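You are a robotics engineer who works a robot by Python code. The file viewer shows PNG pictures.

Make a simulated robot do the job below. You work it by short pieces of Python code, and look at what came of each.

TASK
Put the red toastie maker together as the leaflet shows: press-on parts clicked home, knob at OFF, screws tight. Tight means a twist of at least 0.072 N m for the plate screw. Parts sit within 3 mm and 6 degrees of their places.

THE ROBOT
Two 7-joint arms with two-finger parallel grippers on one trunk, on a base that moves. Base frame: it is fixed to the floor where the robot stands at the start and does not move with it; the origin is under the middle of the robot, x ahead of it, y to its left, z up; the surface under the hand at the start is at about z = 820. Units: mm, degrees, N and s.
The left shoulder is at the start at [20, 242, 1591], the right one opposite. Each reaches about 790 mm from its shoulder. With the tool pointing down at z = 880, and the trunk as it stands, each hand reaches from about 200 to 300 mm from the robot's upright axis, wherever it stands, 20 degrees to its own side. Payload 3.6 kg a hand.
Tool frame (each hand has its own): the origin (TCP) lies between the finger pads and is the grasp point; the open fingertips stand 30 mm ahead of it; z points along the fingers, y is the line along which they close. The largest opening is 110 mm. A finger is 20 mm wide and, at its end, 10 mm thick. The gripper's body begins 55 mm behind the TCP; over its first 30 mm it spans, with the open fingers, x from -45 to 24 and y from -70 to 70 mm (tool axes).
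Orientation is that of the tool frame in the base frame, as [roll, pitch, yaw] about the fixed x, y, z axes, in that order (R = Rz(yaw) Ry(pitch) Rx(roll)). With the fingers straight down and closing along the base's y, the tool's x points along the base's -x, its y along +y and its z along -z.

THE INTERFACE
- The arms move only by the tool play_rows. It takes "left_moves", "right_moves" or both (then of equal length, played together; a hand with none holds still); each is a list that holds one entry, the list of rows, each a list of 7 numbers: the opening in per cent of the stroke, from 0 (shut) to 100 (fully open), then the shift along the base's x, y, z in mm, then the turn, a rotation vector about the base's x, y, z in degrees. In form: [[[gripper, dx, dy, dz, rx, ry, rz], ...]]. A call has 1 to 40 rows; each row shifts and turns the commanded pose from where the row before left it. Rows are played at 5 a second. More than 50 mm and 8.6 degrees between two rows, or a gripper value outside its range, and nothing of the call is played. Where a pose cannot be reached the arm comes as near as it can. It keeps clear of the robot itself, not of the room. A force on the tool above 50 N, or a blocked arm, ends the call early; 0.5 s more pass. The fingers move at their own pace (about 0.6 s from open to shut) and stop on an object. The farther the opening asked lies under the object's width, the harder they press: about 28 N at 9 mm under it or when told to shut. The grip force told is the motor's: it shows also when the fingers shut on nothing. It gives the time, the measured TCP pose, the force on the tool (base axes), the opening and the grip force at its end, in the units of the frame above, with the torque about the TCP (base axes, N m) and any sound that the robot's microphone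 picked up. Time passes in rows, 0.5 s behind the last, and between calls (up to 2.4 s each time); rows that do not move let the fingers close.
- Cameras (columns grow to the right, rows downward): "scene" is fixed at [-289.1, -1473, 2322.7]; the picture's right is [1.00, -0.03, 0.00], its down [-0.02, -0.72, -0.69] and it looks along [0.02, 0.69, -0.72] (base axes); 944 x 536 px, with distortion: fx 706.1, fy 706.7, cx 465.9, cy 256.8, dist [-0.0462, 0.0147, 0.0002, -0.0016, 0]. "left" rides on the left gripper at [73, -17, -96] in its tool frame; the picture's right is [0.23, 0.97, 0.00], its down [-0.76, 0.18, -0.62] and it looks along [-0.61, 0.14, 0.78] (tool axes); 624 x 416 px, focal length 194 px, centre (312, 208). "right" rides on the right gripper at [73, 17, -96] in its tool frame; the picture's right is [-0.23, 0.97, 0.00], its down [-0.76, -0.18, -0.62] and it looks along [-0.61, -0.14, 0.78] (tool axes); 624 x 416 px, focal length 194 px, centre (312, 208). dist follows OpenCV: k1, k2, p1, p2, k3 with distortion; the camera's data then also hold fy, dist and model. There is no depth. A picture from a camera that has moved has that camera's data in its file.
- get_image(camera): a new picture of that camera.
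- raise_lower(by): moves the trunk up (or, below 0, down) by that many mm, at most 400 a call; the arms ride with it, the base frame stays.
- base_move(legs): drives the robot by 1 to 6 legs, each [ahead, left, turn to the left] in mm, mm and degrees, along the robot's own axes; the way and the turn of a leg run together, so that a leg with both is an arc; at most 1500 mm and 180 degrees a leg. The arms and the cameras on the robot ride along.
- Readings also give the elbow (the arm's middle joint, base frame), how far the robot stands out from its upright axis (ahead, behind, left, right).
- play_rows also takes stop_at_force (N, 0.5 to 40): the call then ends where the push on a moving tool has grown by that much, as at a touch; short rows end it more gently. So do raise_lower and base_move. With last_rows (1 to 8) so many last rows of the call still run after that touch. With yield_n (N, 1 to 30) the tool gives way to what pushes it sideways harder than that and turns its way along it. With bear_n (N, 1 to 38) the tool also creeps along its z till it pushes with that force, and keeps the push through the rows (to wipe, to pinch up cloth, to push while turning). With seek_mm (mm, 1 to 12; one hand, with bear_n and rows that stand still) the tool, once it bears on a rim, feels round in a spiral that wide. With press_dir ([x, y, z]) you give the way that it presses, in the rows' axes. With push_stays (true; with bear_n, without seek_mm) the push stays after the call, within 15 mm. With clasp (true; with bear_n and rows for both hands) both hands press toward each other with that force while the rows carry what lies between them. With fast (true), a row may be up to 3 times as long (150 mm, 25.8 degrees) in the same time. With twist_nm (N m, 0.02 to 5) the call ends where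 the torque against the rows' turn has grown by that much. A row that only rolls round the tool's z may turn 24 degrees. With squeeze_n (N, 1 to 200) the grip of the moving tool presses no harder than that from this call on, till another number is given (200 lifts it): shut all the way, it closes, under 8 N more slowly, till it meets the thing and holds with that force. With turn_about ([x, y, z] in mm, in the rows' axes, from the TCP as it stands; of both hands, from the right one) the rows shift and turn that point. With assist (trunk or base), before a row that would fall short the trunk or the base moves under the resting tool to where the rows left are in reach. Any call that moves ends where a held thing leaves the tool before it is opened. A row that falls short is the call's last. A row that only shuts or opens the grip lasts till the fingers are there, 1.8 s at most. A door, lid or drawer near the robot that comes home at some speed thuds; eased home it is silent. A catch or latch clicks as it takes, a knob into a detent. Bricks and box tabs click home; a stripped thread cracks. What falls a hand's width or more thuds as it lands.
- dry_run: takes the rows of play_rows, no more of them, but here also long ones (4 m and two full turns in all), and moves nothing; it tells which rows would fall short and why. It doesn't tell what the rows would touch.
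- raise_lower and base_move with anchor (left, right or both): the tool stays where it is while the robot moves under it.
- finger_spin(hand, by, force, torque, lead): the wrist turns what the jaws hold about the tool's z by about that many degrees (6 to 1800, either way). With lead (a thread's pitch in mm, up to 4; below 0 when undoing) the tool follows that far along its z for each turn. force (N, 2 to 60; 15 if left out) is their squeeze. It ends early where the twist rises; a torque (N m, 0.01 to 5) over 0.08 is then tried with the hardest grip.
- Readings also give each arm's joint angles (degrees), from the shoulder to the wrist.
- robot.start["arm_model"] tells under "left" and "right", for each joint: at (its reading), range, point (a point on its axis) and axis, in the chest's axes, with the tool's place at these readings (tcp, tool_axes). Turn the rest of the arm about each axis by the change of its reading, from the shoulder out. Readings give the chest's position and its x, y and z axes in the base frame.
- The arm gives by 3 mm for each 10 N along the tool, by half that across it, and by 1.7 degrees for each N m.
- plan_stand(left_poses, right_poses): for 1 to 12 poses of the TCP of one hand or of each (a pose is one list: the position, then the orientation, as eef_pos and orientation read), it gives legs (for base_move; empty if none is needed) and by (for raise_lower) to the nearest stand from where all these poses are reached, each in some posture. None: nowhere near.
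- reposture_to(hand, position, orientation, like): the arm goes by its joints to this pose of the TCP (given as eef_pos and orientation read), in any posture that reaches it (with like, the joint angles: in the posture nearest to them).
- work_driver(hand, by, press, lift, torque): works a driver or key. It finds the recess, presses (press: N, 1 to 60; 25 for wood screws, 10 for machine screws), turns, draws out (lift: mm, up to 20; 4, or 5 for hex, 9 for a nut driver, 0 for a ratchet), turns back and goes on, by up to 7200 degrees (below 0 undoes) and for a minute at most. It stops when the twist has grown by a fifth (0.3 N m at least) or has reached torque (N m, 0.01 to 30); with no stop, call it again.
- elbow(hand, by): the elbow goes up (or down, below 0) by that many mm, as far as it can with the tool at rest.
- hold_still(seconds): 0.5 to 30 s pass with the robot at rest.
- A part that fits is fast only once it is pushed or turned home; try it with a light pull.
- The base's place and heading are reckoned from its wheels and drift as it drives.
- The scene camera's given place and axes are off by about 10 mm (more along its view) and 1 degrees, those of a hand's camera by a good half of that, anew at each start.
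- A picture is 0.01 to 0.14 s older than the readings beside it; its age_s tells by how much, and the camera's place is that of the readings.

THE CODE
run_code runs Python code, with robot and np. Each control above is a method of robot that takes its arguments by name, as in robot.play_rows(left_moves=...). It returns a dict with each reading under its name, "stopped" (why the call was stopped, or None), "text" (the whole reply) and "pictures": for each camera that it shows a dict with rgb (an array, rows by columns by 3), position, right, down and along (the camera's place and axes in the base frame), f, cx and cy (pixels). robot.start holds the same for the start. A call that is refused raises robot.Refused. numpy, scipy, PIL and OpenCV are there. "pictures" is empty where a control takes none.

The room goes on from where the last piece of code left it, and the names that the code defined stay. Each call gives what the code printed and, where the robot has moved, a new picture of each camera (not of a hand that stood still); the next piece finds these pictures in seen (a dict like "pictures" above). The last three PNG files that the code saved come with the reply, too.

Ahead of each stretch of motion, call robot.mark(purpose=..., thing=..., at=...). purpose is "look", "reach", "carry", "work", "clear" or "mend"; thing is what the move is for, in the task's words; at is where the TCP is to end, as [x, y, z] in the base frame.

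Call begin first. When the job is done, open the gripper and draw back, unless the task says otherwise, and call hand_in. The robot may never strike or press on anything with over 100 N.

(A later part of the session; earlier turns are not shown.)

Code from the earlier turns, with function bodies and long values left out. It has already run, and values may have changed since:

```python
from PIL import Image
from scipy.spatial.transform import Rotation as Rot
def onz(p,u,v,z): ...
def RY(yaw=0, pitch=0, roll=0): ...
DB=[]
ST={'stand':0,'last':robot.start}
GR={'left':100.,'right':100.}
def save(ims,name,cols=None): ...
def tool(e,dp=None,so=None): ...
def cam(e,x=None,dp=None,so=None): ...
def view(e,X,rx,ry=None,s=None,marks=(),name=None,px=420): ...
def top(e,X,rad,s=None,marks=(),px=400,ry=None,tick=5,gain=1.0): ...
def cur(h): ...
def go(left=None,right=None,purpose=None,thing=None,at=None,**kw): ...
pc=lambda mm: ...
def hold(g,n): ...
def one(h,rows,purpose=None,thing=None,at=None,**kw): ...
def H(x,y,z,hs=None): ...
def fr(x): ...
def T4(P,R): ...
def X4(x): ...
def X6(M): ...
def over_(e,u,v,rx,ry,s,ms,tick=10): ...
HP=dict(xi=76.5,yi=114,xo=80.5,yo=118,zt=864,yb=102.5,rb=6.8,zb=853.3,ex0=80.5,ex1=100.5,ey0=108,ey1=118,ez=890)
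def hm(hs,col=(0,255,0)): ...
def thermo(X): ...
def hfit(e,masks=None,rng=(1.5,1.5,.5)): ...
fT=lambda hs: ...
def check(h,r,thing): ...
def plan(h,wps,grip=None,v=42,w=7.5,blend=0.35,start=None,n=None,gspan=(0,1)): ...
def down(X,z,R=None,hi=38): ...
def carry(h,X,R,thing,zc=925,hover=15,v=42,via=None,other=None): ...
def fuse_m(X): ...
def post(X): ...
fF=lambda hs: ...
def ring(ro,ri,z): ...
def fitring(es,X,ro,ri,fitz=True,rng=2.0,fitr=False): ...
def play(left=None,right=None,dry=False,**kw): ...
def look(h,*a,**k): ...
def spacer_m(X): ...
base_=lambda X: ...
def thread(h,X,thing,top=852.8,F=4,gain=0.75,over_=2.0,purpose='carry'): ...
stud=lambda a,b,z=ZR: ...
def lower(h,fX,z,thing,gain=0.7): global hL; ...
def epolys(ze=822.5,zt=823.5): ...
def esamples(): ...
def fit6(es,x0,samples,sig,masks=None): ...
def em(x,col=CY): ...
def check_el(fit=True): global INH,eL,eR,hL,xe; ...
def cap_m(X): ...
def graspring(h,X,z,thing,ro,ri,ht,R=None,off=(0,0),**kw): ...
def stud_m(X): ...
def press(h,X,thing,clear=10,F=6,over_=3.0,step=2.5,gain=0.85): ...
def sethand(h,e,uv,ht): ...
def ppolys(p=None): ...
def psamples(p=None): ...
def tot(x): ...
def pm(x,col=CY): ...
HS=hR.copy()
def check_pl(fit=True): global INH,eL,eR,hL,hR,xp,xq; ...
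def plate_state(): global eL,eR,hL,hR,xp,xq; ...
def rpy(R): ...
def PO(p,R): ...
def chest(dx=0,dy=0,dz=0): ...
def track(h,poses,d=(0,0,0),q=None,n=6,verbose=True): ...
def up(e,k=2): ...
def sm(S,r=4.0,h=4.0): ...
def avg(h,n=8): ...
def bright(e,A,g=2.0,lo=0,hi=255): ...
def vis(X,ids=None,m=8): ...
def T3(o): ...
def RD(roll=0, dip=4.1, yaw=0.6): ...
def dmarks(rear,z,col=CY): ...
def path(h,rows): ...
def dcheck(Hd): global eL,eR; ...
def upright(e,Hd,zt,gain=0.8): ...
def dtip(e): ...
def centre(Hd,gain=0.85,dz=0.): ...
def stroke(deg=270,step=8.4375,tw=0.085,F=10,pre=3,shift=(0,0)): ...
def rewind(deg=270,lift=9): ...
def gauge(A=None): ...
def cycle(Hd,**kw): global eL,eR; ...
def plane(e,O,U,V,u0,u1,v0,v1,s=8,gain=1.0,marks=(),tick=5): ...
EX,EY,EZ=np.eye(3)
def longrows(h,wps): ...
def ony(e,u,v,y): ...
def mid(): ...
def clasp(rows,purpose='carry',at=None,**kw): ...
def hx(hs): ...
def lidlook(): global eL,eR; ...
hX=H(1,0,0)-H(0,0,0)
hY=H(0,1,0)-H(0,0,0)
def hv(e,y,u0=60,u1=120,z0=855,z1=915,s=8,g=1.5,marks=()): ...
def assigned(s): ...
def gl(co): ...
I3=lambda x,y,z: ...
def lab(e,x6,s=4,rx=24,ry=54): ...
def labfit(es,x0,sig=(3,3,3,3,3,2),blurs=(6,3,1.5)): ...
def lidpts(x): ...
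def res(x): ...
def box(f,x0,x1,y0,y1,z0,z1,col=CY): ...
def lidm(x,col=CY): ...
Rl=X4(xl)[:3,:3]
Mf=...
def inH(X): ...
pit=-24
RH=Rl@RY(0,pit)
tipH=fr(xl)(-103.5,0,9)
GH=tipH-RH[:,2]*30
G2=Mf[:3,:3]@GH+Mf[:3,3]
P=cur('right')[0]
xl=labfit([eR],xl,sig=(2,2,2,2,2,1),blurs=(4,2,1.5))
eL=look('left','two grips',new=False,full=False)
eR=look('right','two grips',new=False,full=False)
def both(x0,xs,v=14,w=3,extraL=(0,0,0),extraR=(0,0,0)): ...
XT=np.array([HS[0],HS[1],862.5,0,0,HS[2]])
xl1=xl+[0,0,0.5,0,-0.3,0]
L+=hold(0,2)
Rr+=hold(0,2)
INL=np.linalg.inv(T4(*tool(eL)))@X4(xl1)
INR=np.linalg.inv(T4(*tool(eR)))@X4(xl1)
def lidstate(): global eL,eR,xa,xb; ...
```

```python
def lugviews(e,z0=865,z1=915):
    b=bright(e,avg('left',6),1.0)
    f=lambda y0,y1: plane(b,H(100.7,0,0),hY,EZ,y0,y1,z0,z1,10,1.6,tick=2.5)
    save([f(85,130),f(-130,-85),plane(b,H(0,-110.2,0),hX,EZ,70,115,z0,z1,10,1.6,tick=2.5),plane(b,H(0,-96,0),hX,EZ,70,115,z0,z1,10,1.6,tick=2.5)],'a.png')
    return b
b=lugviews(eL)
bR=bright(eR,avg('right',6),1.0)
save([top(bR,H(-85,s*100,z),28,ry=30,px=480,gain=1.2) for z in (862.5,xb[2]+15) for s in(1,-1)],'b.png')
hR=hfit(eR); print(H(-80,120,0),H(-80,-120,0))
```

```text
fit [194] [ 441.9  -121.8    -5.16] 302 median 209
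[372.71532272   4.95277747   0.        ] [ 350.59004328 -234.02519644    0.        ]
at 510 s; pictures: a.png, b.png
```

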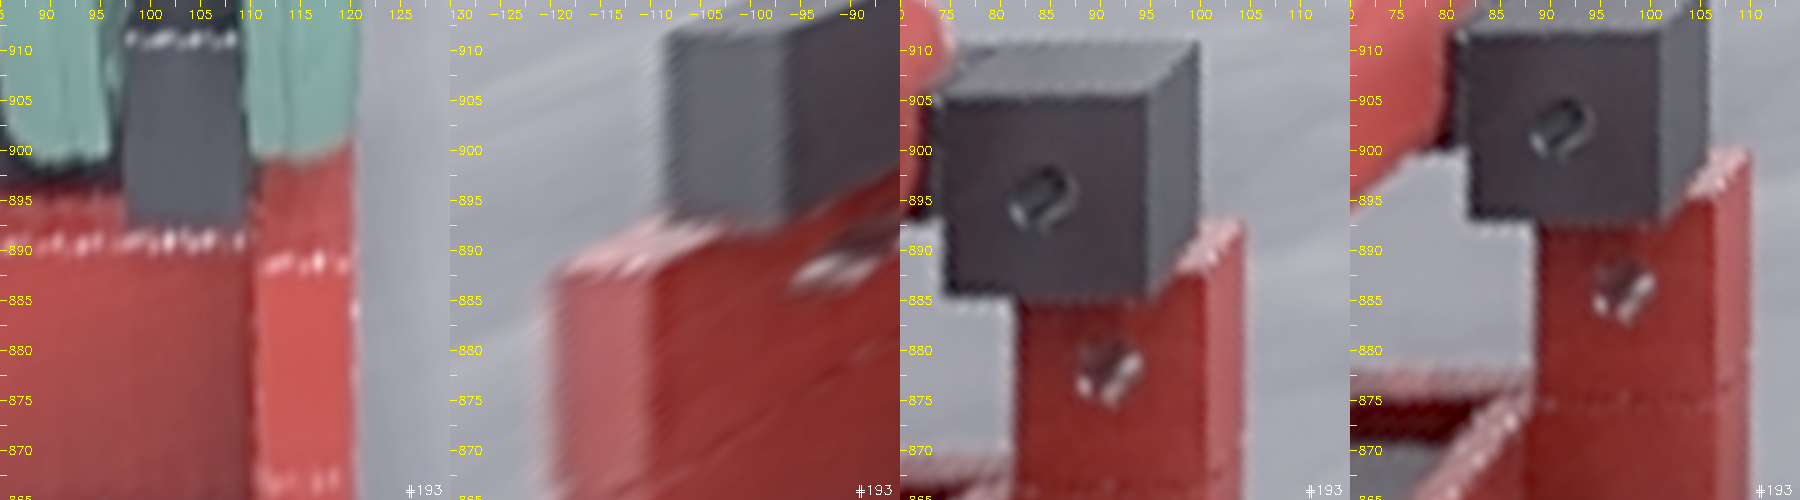

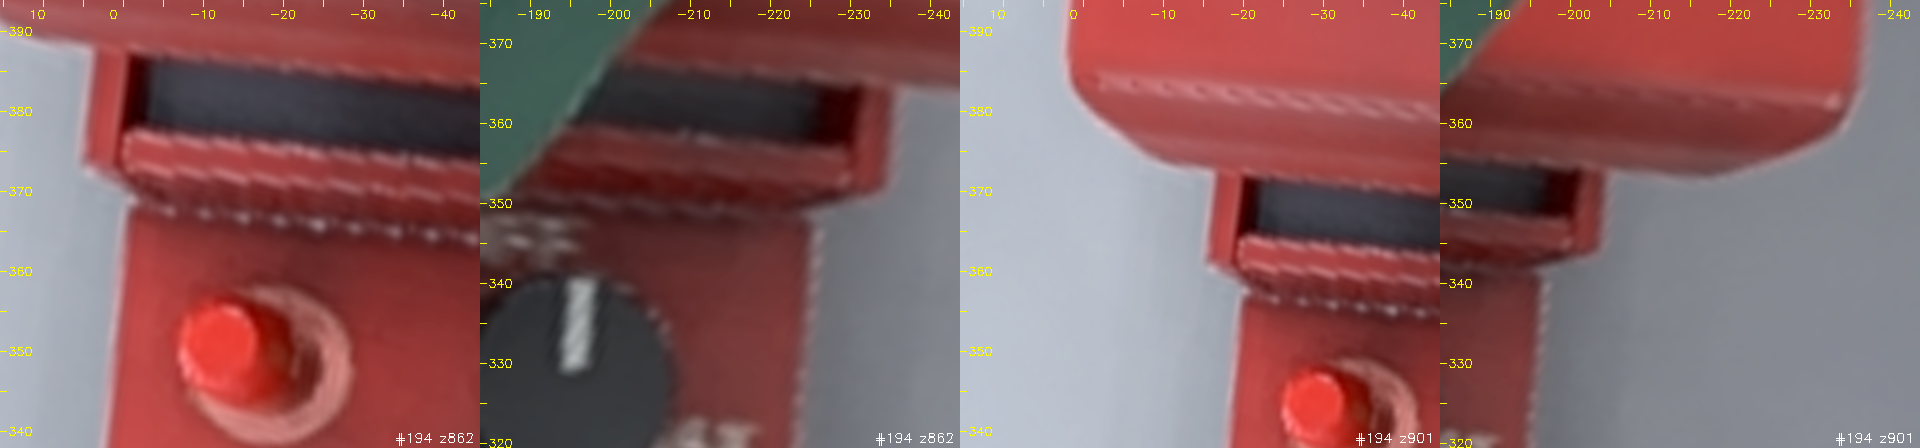

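```python
xc=np.array([HS[0]+0.2,HS[1]+0.35,886.0,0.0,0.3,HS[2]-0.25])
INL=np.linalg.inv(T4(*tool(eL)))@X4(xc); INR=np.linalg.inv(T4(*tool(eR)))@X4(xc)
xt=np.array([HS[0]+0.1,HS[1],868.6,0,-4.4,HS[2]])
L,Rr=both(xc,[([xt[0],xt[1],880,0,-1.6,xt[5]],3.5),(xt,3)],w=1.2); print(len(L),np.sum(L,0).round(1),np.sum(Rr,0).round(1))
r=go(L,Rr,'carry','lid',cur('right')[0]+np.sum(Rr,0)[1:4],stop_at_force=5)
lidstate(); b=lugviews(eL,860,910)
```

```text
7 [ 0.  -4.7  0.5 -9.3 -0.4 -4.7  0.2] [  0.   -2.8  -0.5 -24.9  -0.4  -4.7   0.2]
dry: every row is in reach
t 511.5 stopped: stopped in row 7 (right hand): the force on the tool changed by as much as was asked; the commanded pose now lies on the row's line, as far along as the tool got
  left [547.4, -27.5, 925.6] [-179.8, 10.4, -4.9] F [2.1, -0.4, -1.0] T [0.07, 0.02, -0.01] w 12.4 g 28.0 q [63.9, 23.9, -80.1, 87.8, 108.1, -112.2, -86.1] el [427.9, 212.9, 1146.2]
  right [347.7, -112.1, 900.9] [179.8, -20.5, 174.6] F [-2.8, -1.8, -5.8] T [0.04, 0.25, 0.01] w 51.8 g 27.5 q [54.1, 11.9, -90.5, 104.9, 104.5, -107.3, 132.0] el [403.4, -406.1, 1089.9]
  > left joints allow a turn about the tool's z of: [90.0, -290.0]
  > right joints allow a turn about the tool's z of: [40.0, -320.0]
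  > stopped in row 7 (right hand): the force on the tool changed by as much as was asked; the commanded pose now lies on the row's line, as far along as the tool got
  base [120.3, -132.2, -0.1] chest [146.3, -129.4, 1292.5]
#195 left matched 2 err None new 0 P [548.3  -27.82 926.01] rot [ -0.24 -10.44 175.01] dp [0. 0. 0. 0. 0. 0.] so [ 1.52 -0.95 -0.06  0.05]
#196 right matched 31 err 0.25 new 0 P [ 349.25 -112.2   901.47] rot [ 0.24 20.47 -5.24] dp [ 0.36  0.41  0.26  0.   -0.    0.01] so [ 1.52 -0.95 -0.06  0.05]
by left [ 442.81 -122.23  870.25    0.14   -4.18   -5.09] by right [ 441.75 -121.12  871.34    0.34   -3.88   -5.31]
at 512 s; pictures: scene, right, left, b.png, a.png
```

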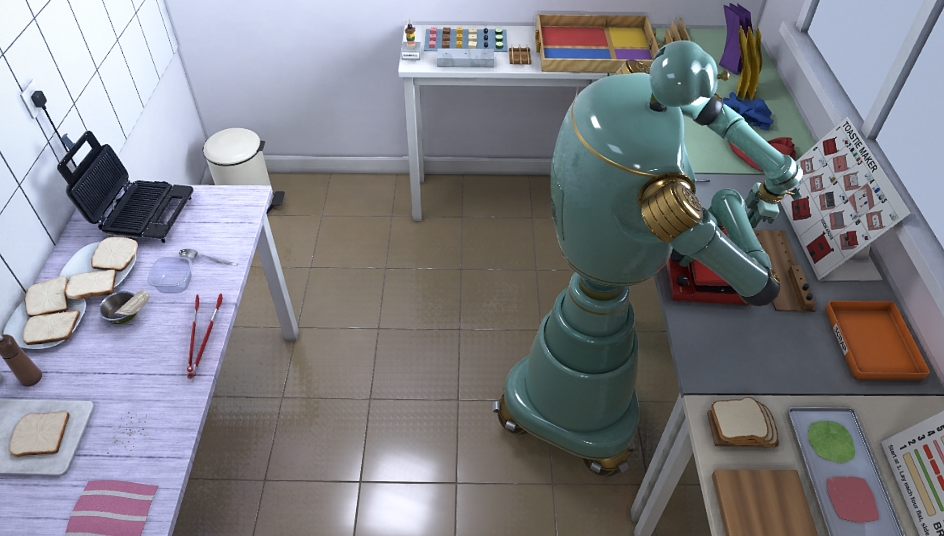

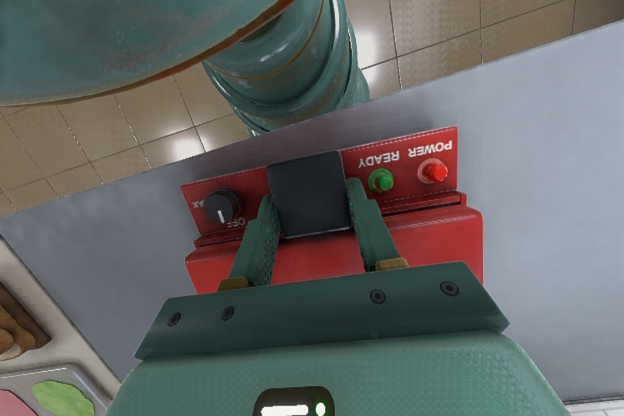

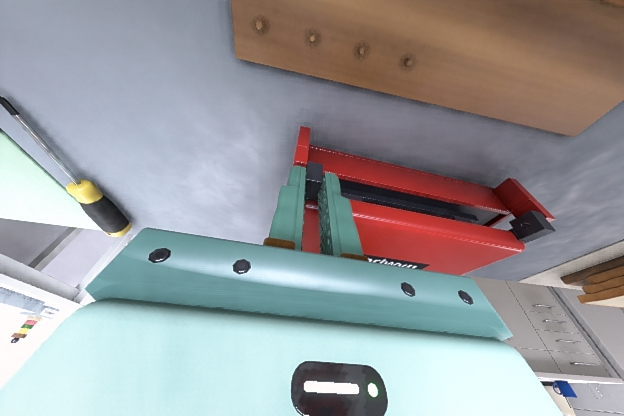

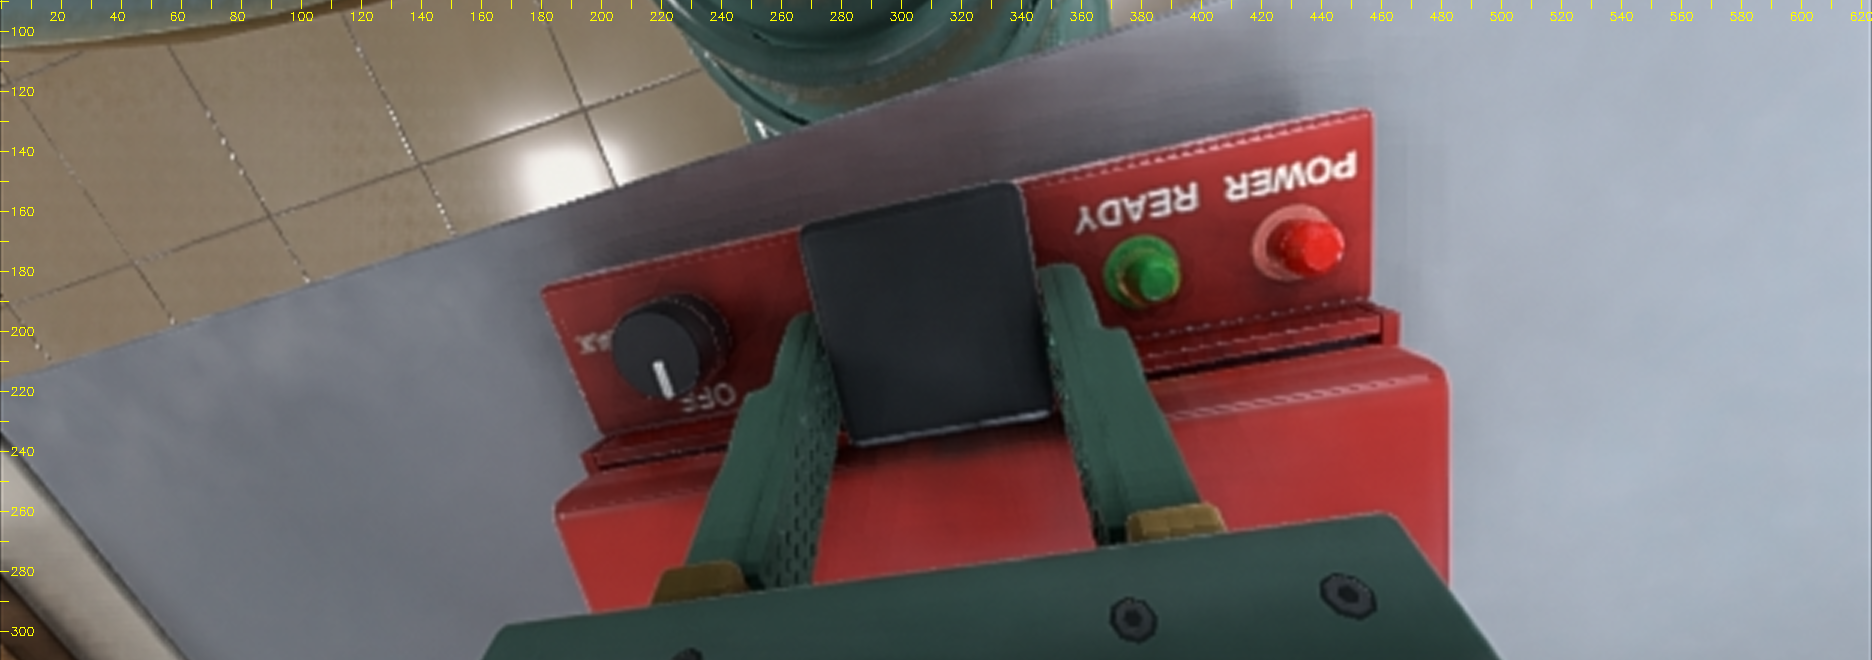

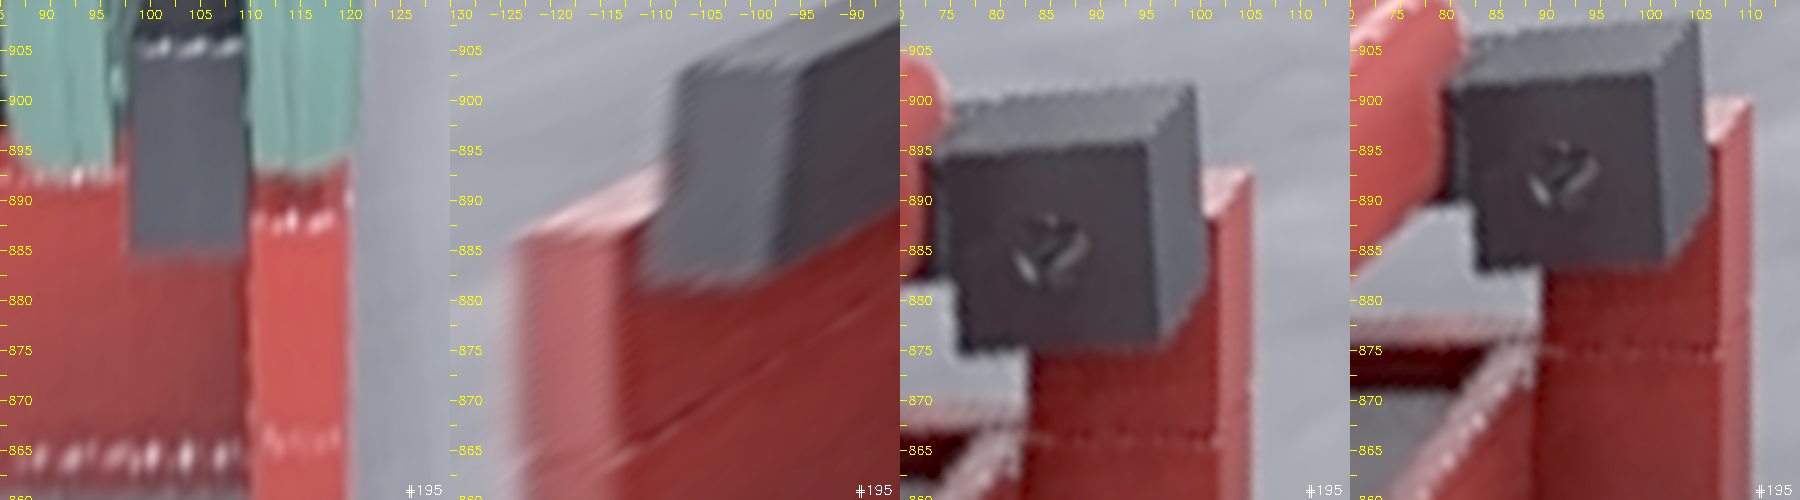

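```python
def hp(e,z,x0=-95,x1=-60,y0=-130,y1=130,s=7,g=1.3): return plane(e,H(0,0,z),hY,hX,y0,y1,x0,x1,s,g,tick=5)
bR=bright(eR,avg('right',8),1.0); zf=fr(xb)(-78,0,15)[2]; print(zf)
save([hp(bR,862.5),hp(bR,zf),hp(DB[194],862.5),hp(DB[194],901.7)],'a.png',1)
save([plane(DB[173],(0,0,819.8),EY,EX,-540,-280,335,380,7,1.6),plane(DB[173],(0,0,834.8),EY,EX,-540,-280,335,380,7,1.6),plane(DB[170],(0,0,834.8),EY,EX,-540,-280,335,380,7,1.6)],'b.png',1)
```

```text
881.0303289451962
at 512 s; pictures: a.png, b.png
```

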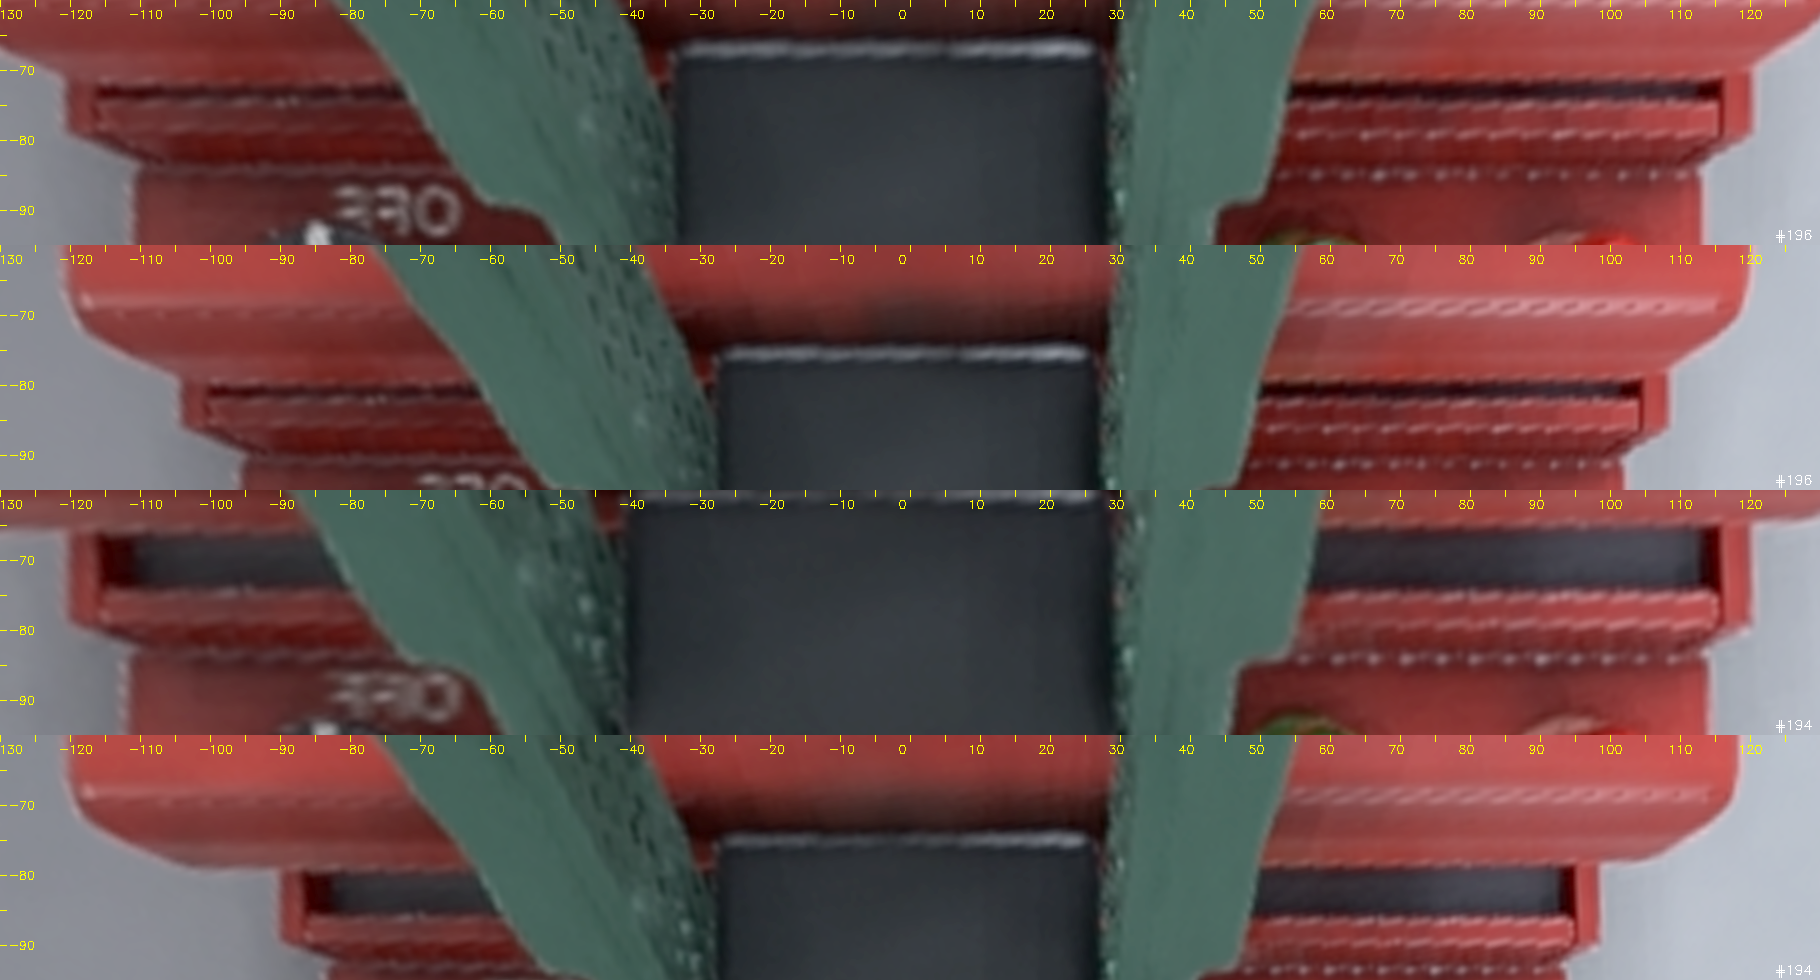

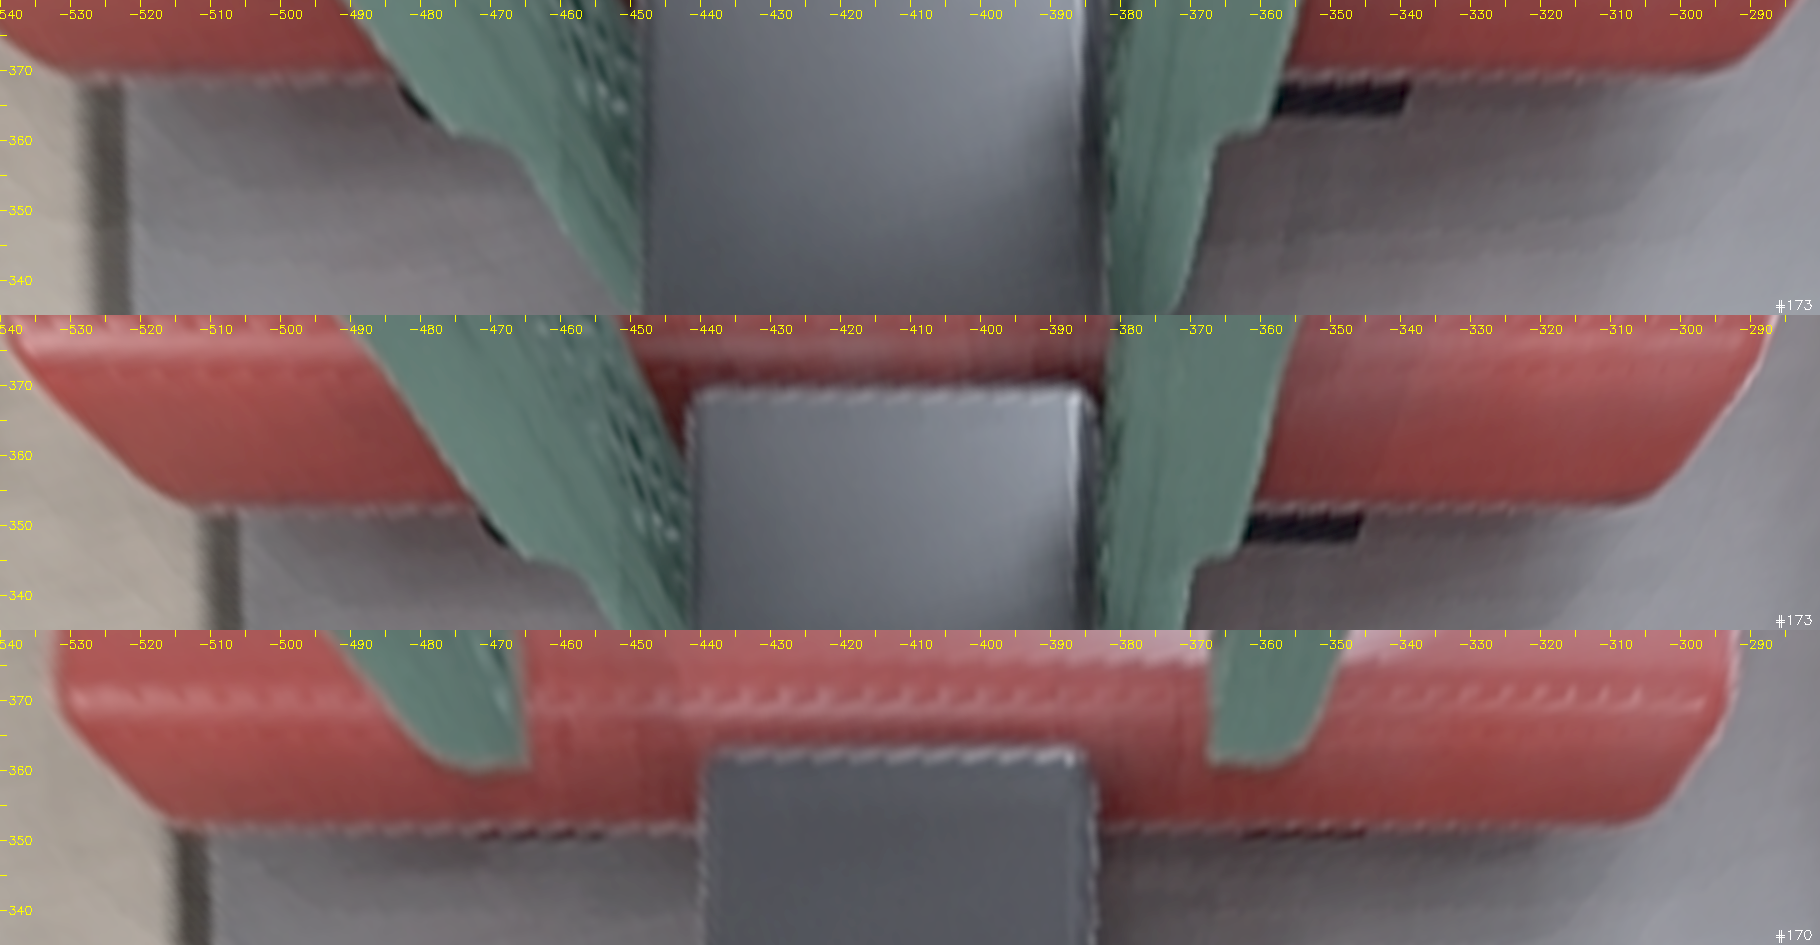

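```python
xc=np.array([HS[0]-0.8,HS[1]+0.6,870.9,0.2,-4.0,HS[2]-0.1])
xt=np.array([HS[0]-0.5,HS[1],866.4,0,-4.5,HS[2]])
L,Rr=both(xc,[(xt,1.3)],w=1); print(len(L),np.sum(L,0).round(1),np.sum(Rr,0).round(1))
L=[[0]+list(np.array(r[1:])*[1,1,0.75,1,1,1]) for r in L]; L=[[float(a) for a in r] for r in L]
r=go(L+hold(0,2),Rr+hold(0,2),'carry','lid',cur('right')[0]+np.sum(Rr,0)[1:4],nodry=True,stop_at_force=7)
lidstate(); b=lugviews(eL,860,910)
bR=bright(eR,avg('right',8),1.0); zf=fr(xb)(-78,0,15)[2]; print(zf)
save([hp(bR,862.5),hp(bR,zf)],'b.png',1)
```

```text
5 [ 0.  -0.3 -0.2 -4.  -0.2 -0.5  0.1] [ 0.   0.  -0.6 -5.3 -0.2 -0.5  0.1]
t 513.0 stopped: None
  left [546.9, -27.2, 921.8] [179.9, 10.0, -5.2] F [-2.7, -0.4, -1.4] T [-0.14, 0.16, -0.01] w 12.4 g 27.6 q [63.3, 23.9, -79.9, 87.8, 106.9, -111.3, -86.6] el [421.5, 211.4, 1145.8]
  right [347.0, -112.6, 897.3] [-179.8, -20.0, 174.7] F [0.8, 2.0, -1.1] T [0.18, 0.24, 0.01] w 51.8 g 28.4 q [53.9, 11.9, -91.0, 104.6, 103.8, -107.3, 132.0] el [405.2, -406.1, 1089.8]
  > left_mean force: [-3.1, -0.76, -0.89]
  > right_mean force: [0.49, 2.2, -0.9]
  > left joints allow a turn about the tool's z of: [90.0, -290.0]
  > right joints allow a turn about the tool's z of: [40.0, -320.0]
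  base [120.2, -132.2, -0.1] chest [145.8, -129.0, 1291.2]
#197 left matched 2 err None new 0 P [547.5  -27.96 921.8 ] rot [  0.14 -10.04 174.82] dp [0. 0. 0. 0. 0. 0.] so [ 1.52 -0.95 -0.06  0.05]
#198 right matched 32 err 0.32 new 0 P [ 348.82 -113.65  897.4 ] rot [-0.26 20.05 -5.2 ] dp [ 0.71  0.2  -0.01  0.01 -0.01 -0.01] so [ 1.52 -0.95 -0.06  0.05]
by left [ 442.16 -122.53  866.03   -0.23   -4.58   -5.19] by right [ 441.54 -122.49  867.96   -0.13   -4.3    -5.07]
877.0667175492141
at 513 s; pictures: scene, right, left, a.png, b.png
```

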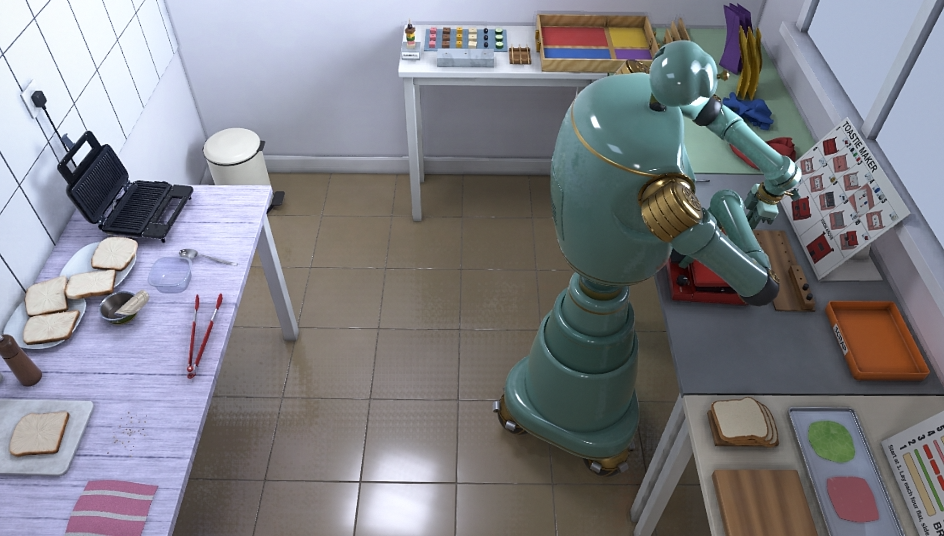

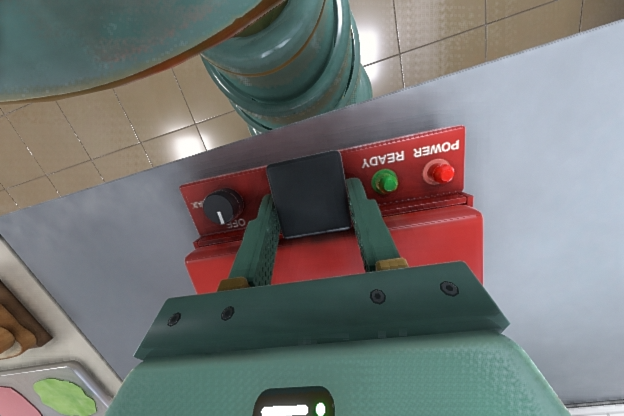

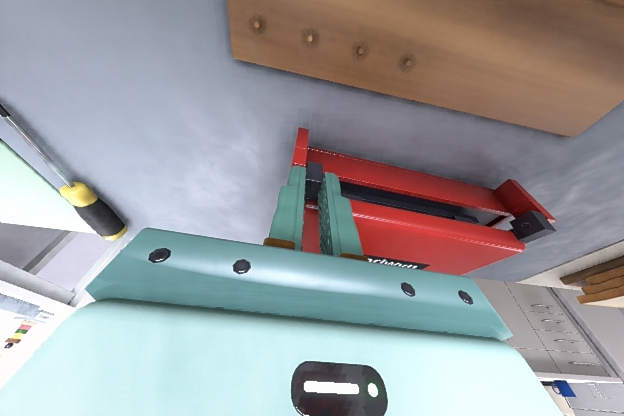

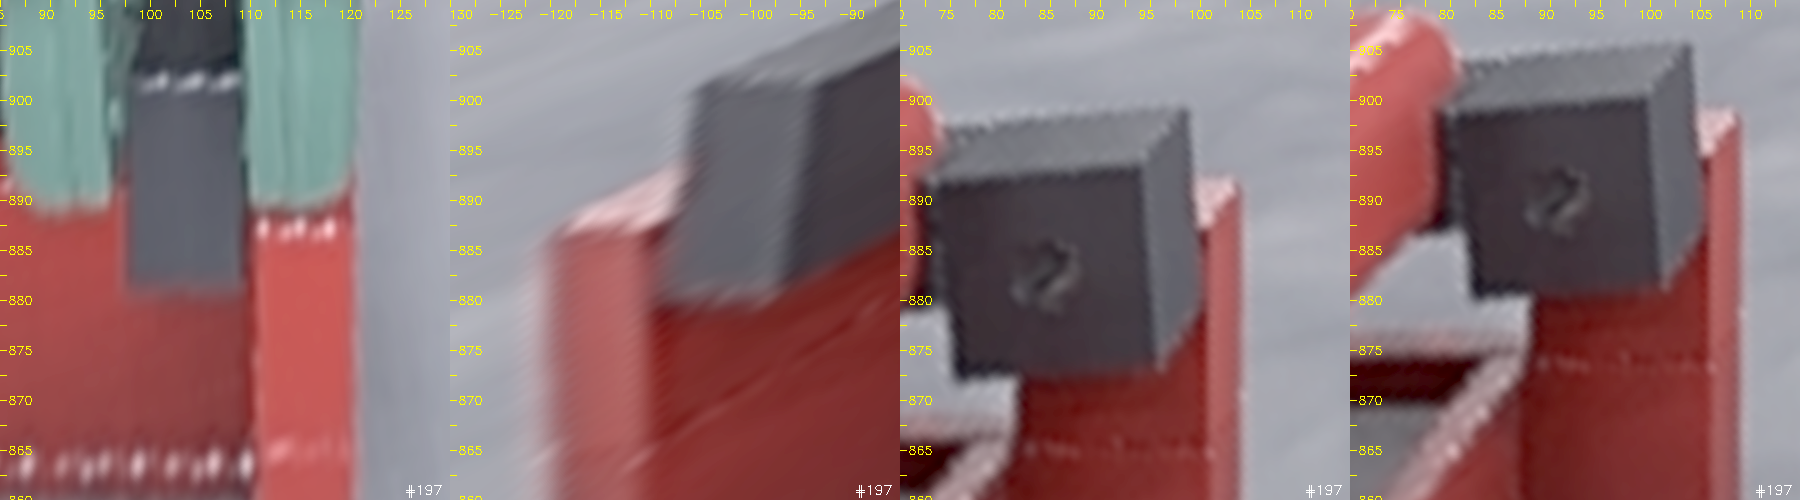

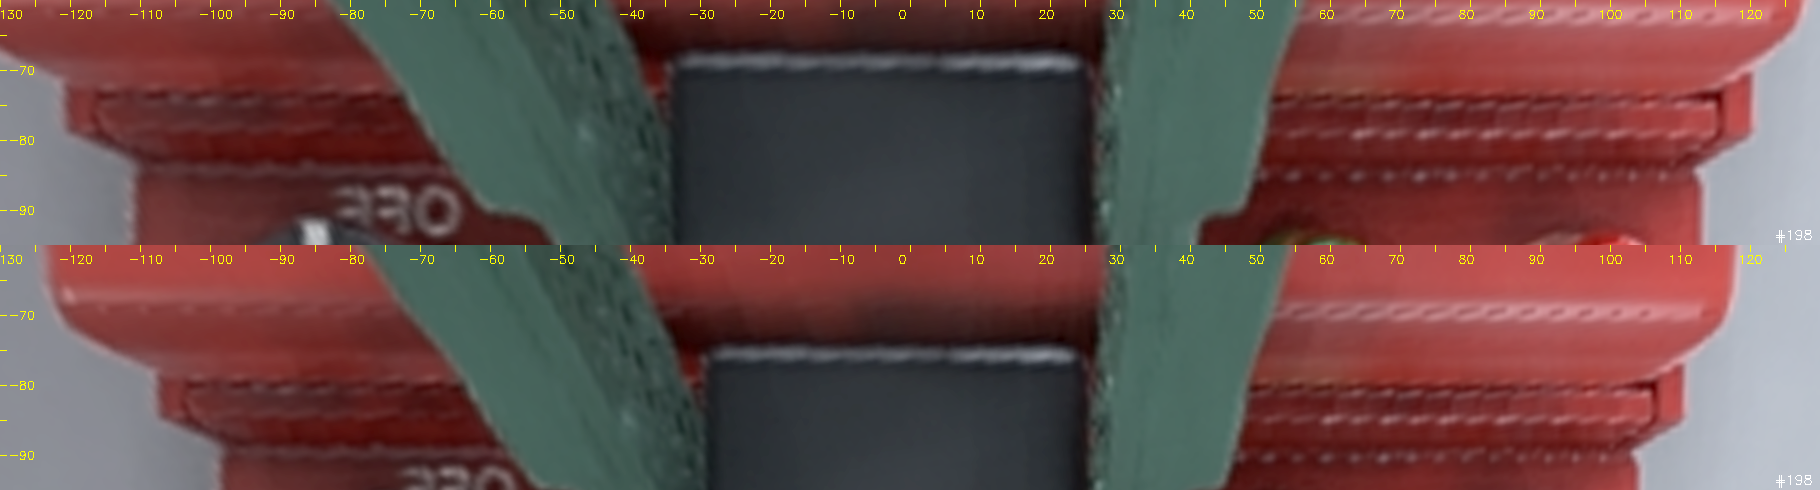

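```python
robot.mark(purpose='clear',thing='lid',at=[550,-28,940])
play(left=hold(pc(22),1))
piv=H(-62,0,866.9); P,R=cur('right'); n=6; rv=hY*4.6/n; Rr=[]; last=P
for k in range(n):
    q=piv+Rot.from_rotvec(rv*(k+1),degrees=True).as_matrix()@(P-piv)+(hX*0.6+hY*0.7)*min(1,(k+1)/2)+[0,0,-0.4*(k+1)/n]; Rr.append([0.]+[float(a) for a in q-last]+[float(a) for a in rv]); last=q
L=plan('left',[(cur('left')[0]+[3,0,18],None)],n=n)
r=go(L+hold(GR['left'],2),Rr+hold(0,2),'carry','lid',last,nodry=True)
lidstate(); b=lugviews(eL,855,905)
bR=bright(eR,avg('right',8),1.0); zf=fr(xb)(-78,0,15)[2]; print(zf)
save([hp(bR,862.5),hp(bR,zf)],'b.png',1)
```

```text
t 513.7 stopped: None
  left [547.6, -26.2, 923.5] [179.9, 10.0, -5.2] F [-0.7, 0.1, 0.4] T [-0.02, 0.01, 0.02] w 22.2 g 0.0 q [63.4, 23.9, -79.8, 87.7, 107.1, -111.4, -86.7] el [424.0, 212.8, 1142.2]
  > left_mean force: [-0.92, -0.34, -0.44]
  > right_mean force: [0.46, 1.48, 0.15]
  > left joints allow a turn about the tool's z of: [90.0, -290.0]
  base [120.3, -132.2, -0.1] chest [146.0, -129.1, 1291.2]
t 515.4 stopped: None
  left [549.2, -26.3, 940.3] [179.9, 10.0, -5.2] F [-0.1, -0.9, 0.1] T [-0.01, -0.01, 0.02] w 22.2 g 0.1 q [65.5, 24.5, -79.9, 89.1, 109.9, -113.1, -85.0] el [427.5, 219.4, 1152.0]
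  right [349.8, -112.9, 899.9] [-179.8, -23.4, 174.9] F [-1.8, 0.8, -1.2] T [-0.04, -0.18, -0.01] w 51.8 g 28.2 q [54.1, 12.0, -90.0, 102.5, 107.5, -107.1, 129.2] el [405.2, -407.9, 1089.2]
  > left_mean force: [0.03, 0.17, -0.16]
  > right_mean force: [-2.4, -0.33, -0.27]
  > left joints allow a turn about the tool's z of: [90.0, -290.0]
  > right joints allow a turn about the tool's z of: [50.0, -320.0]
  base [120.3, -132.1, -0.1] chest [145.7, -129.2, 1291.2]
#199 left matched 2 err None new 0 P [549.99 -27.64 940.31] rot [  0.11  -9.99 174.89] dp [0. 0. 0. 0. 0. 0.] so [ 1.52 -0.95 -0.06  0.05]
#200 right matched 31 err 0.28 new 0 P [ 351.28 -113.28  899.51] rot [-0.17 23.36 -5.04] dp [ 0.34  0.11  0.84  0.01  0.   -0.01] so [ 1.52 -0.95 -0.06  0.05]
by left [ 444.8  -122.29  884.41   -0.2    -4.63   -5.13] by right [ 442.19 -121.71  864.74   -0.04   -0.99   -4.95]
878.3880757760737
at 515 s; pictures: scene, right, left, a.png, b.png
```

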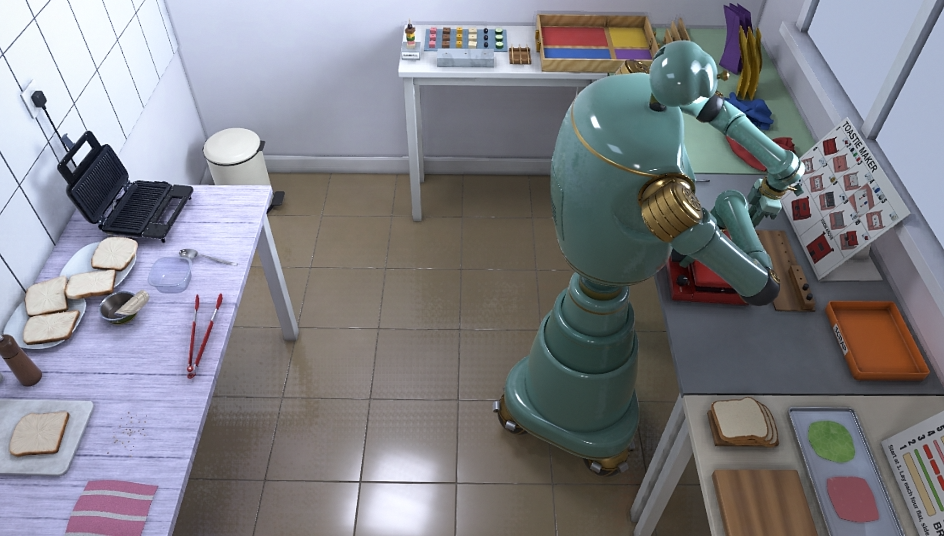

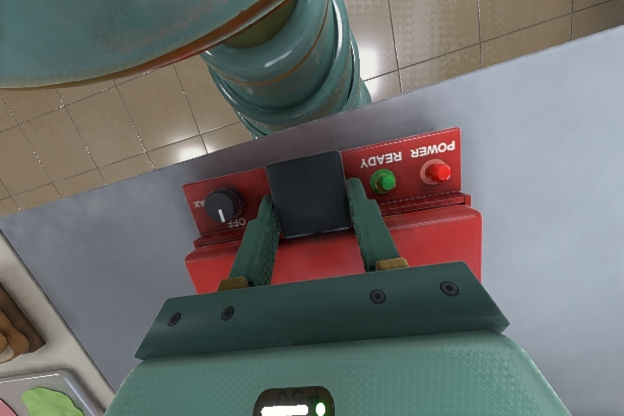

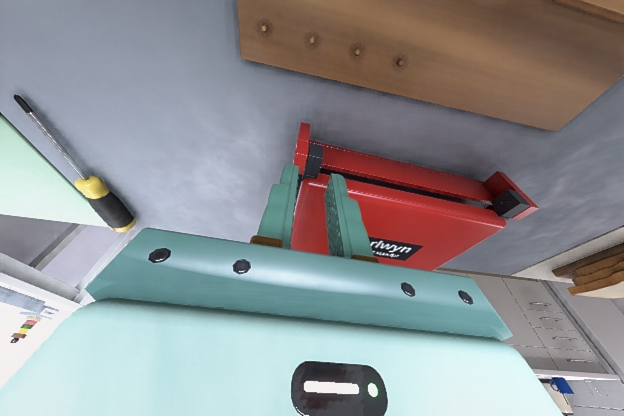

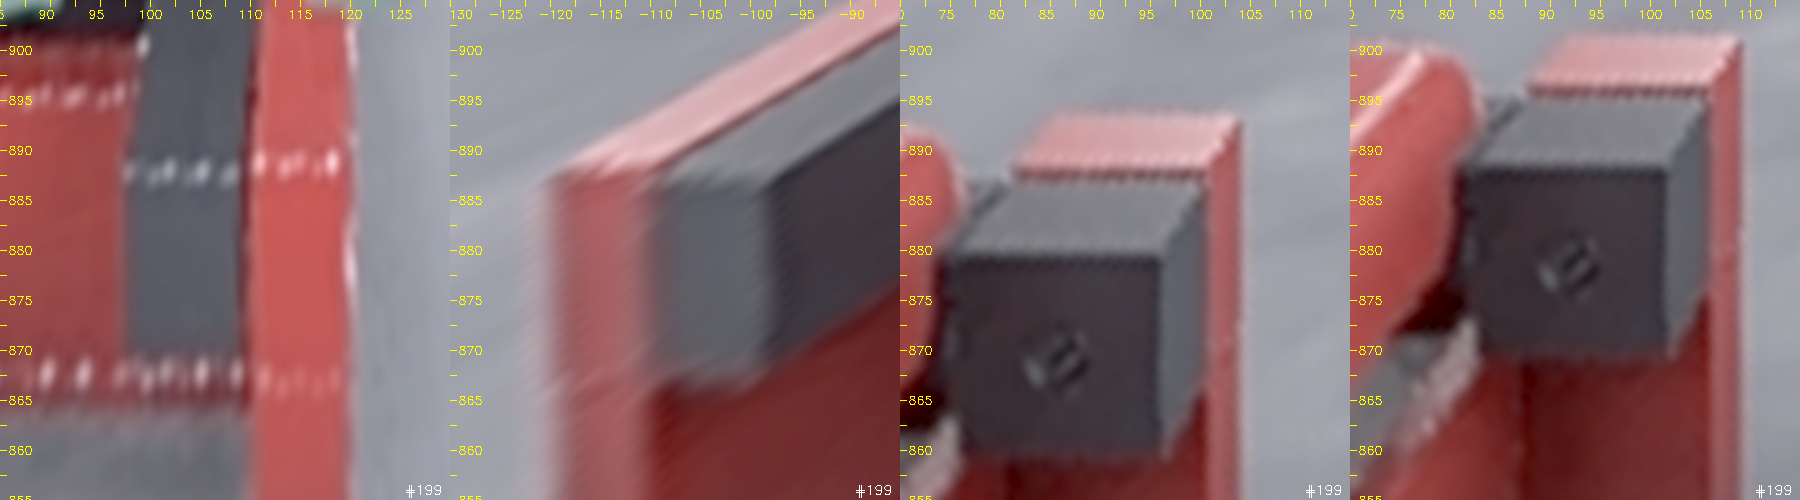

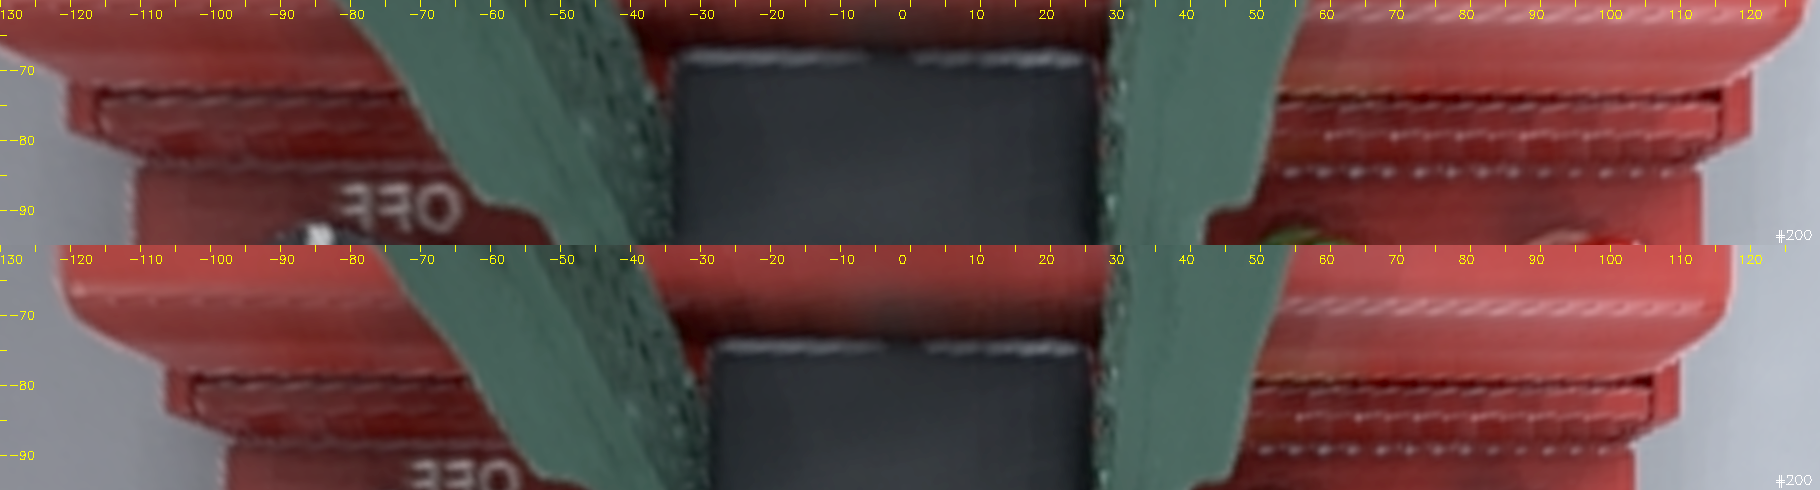

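```python
print(cur('left'),cur('right'))
print(GR)
```

```text
(array([549.9942813 , -27.63606346, 940.31121516]), array([[ 0.9809161 , -0.08881155, -0.17296276],
       [-0.08779509, -0.99604662,  0.01353371],
       [-0.17348092,  0.00190985, -0.98483538]])) (array([ 351.28445992, -113.27535592,  899.5130908 ]), array([[-0.9144832 ,  0.0867158 , -0.39522254],
       [ 0.08066063,  0.99622953,  0.03194668],
       [ 0.39650264, -0.00266419, -0.91802971]]))
{'left': 20.0, 'right': 0.0}
at 515 s; pictures: none, as the robot has not moved
```

```python
sc=robot.get_image(camera='scene')['pictures']['scene']
Image.fromarray(sc['rgb']).resize((1416,804),Image.LANCZOS).save('s.png')
save([robot.get_image(camera=h)['pictures'][h]['rgb'] for h in ('left','right')],'b.png')
Xp=np.array([669,-232,865.])
print(vis(Xp))
ids=[i for i,d in sorted(vis(Xp),key=lambda a:a[1])][:8]
save([view(DB[i],Xp,40,px=400) for i in ids],'a.png',4)
```

```text
[(1, 638), (2, 574), (15, 365), (16, 287), (17, 305), (18, 251), (29, 305), (31, 305), (33, 306), (35, 226), (36, 305), (37, 222), (44, 189), (45, 181), (52, 162), (53, 152), (54, 336), (56, 149), (57, 139), (58, 256), (59, 250), (68, 156), (69, 148), (75, 165), (76, 158), (78, 328), (79, 208), (89, 327), (91, 327), (93, 327), (95, 328), (97, 328), (99, 328), (101, 214), (102, 200), (104, 173), (105, 172), (109, 121), (110, 116), (111, 308), (112, 301), (113, 299), (114, 397), (116, 695), (117, 406), (118, 667), (119, 667), (120, 464), (121, 405), (122, 459), (123, 405), (125, 406), (127, 405), (128, 452), (129, 405), (130, 446), (131, 405), (133, 406), (134, 448), (135, 405), (137, 406), (138, 448), (140, 405), (142, 405), (143, 433), (144, 405), (145, 425), (146, 405), (147, 386), (148, 406), (149, 428), (150, 386), (151, 406), (152, 428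), (153, 384), (154, 406), (155, 429), (156, 385), (157, 406), (158, 430), (159, 385), (160, 406), (161, 428), (162, 383), (163, 406), (164, 427), (166, 405), (168, 405), (169, 670), (171, 454), (183, 318), (185, 317), (187, 317), (189, 321)]
at 515 s; pictures: s.png, b.png, a.png
```

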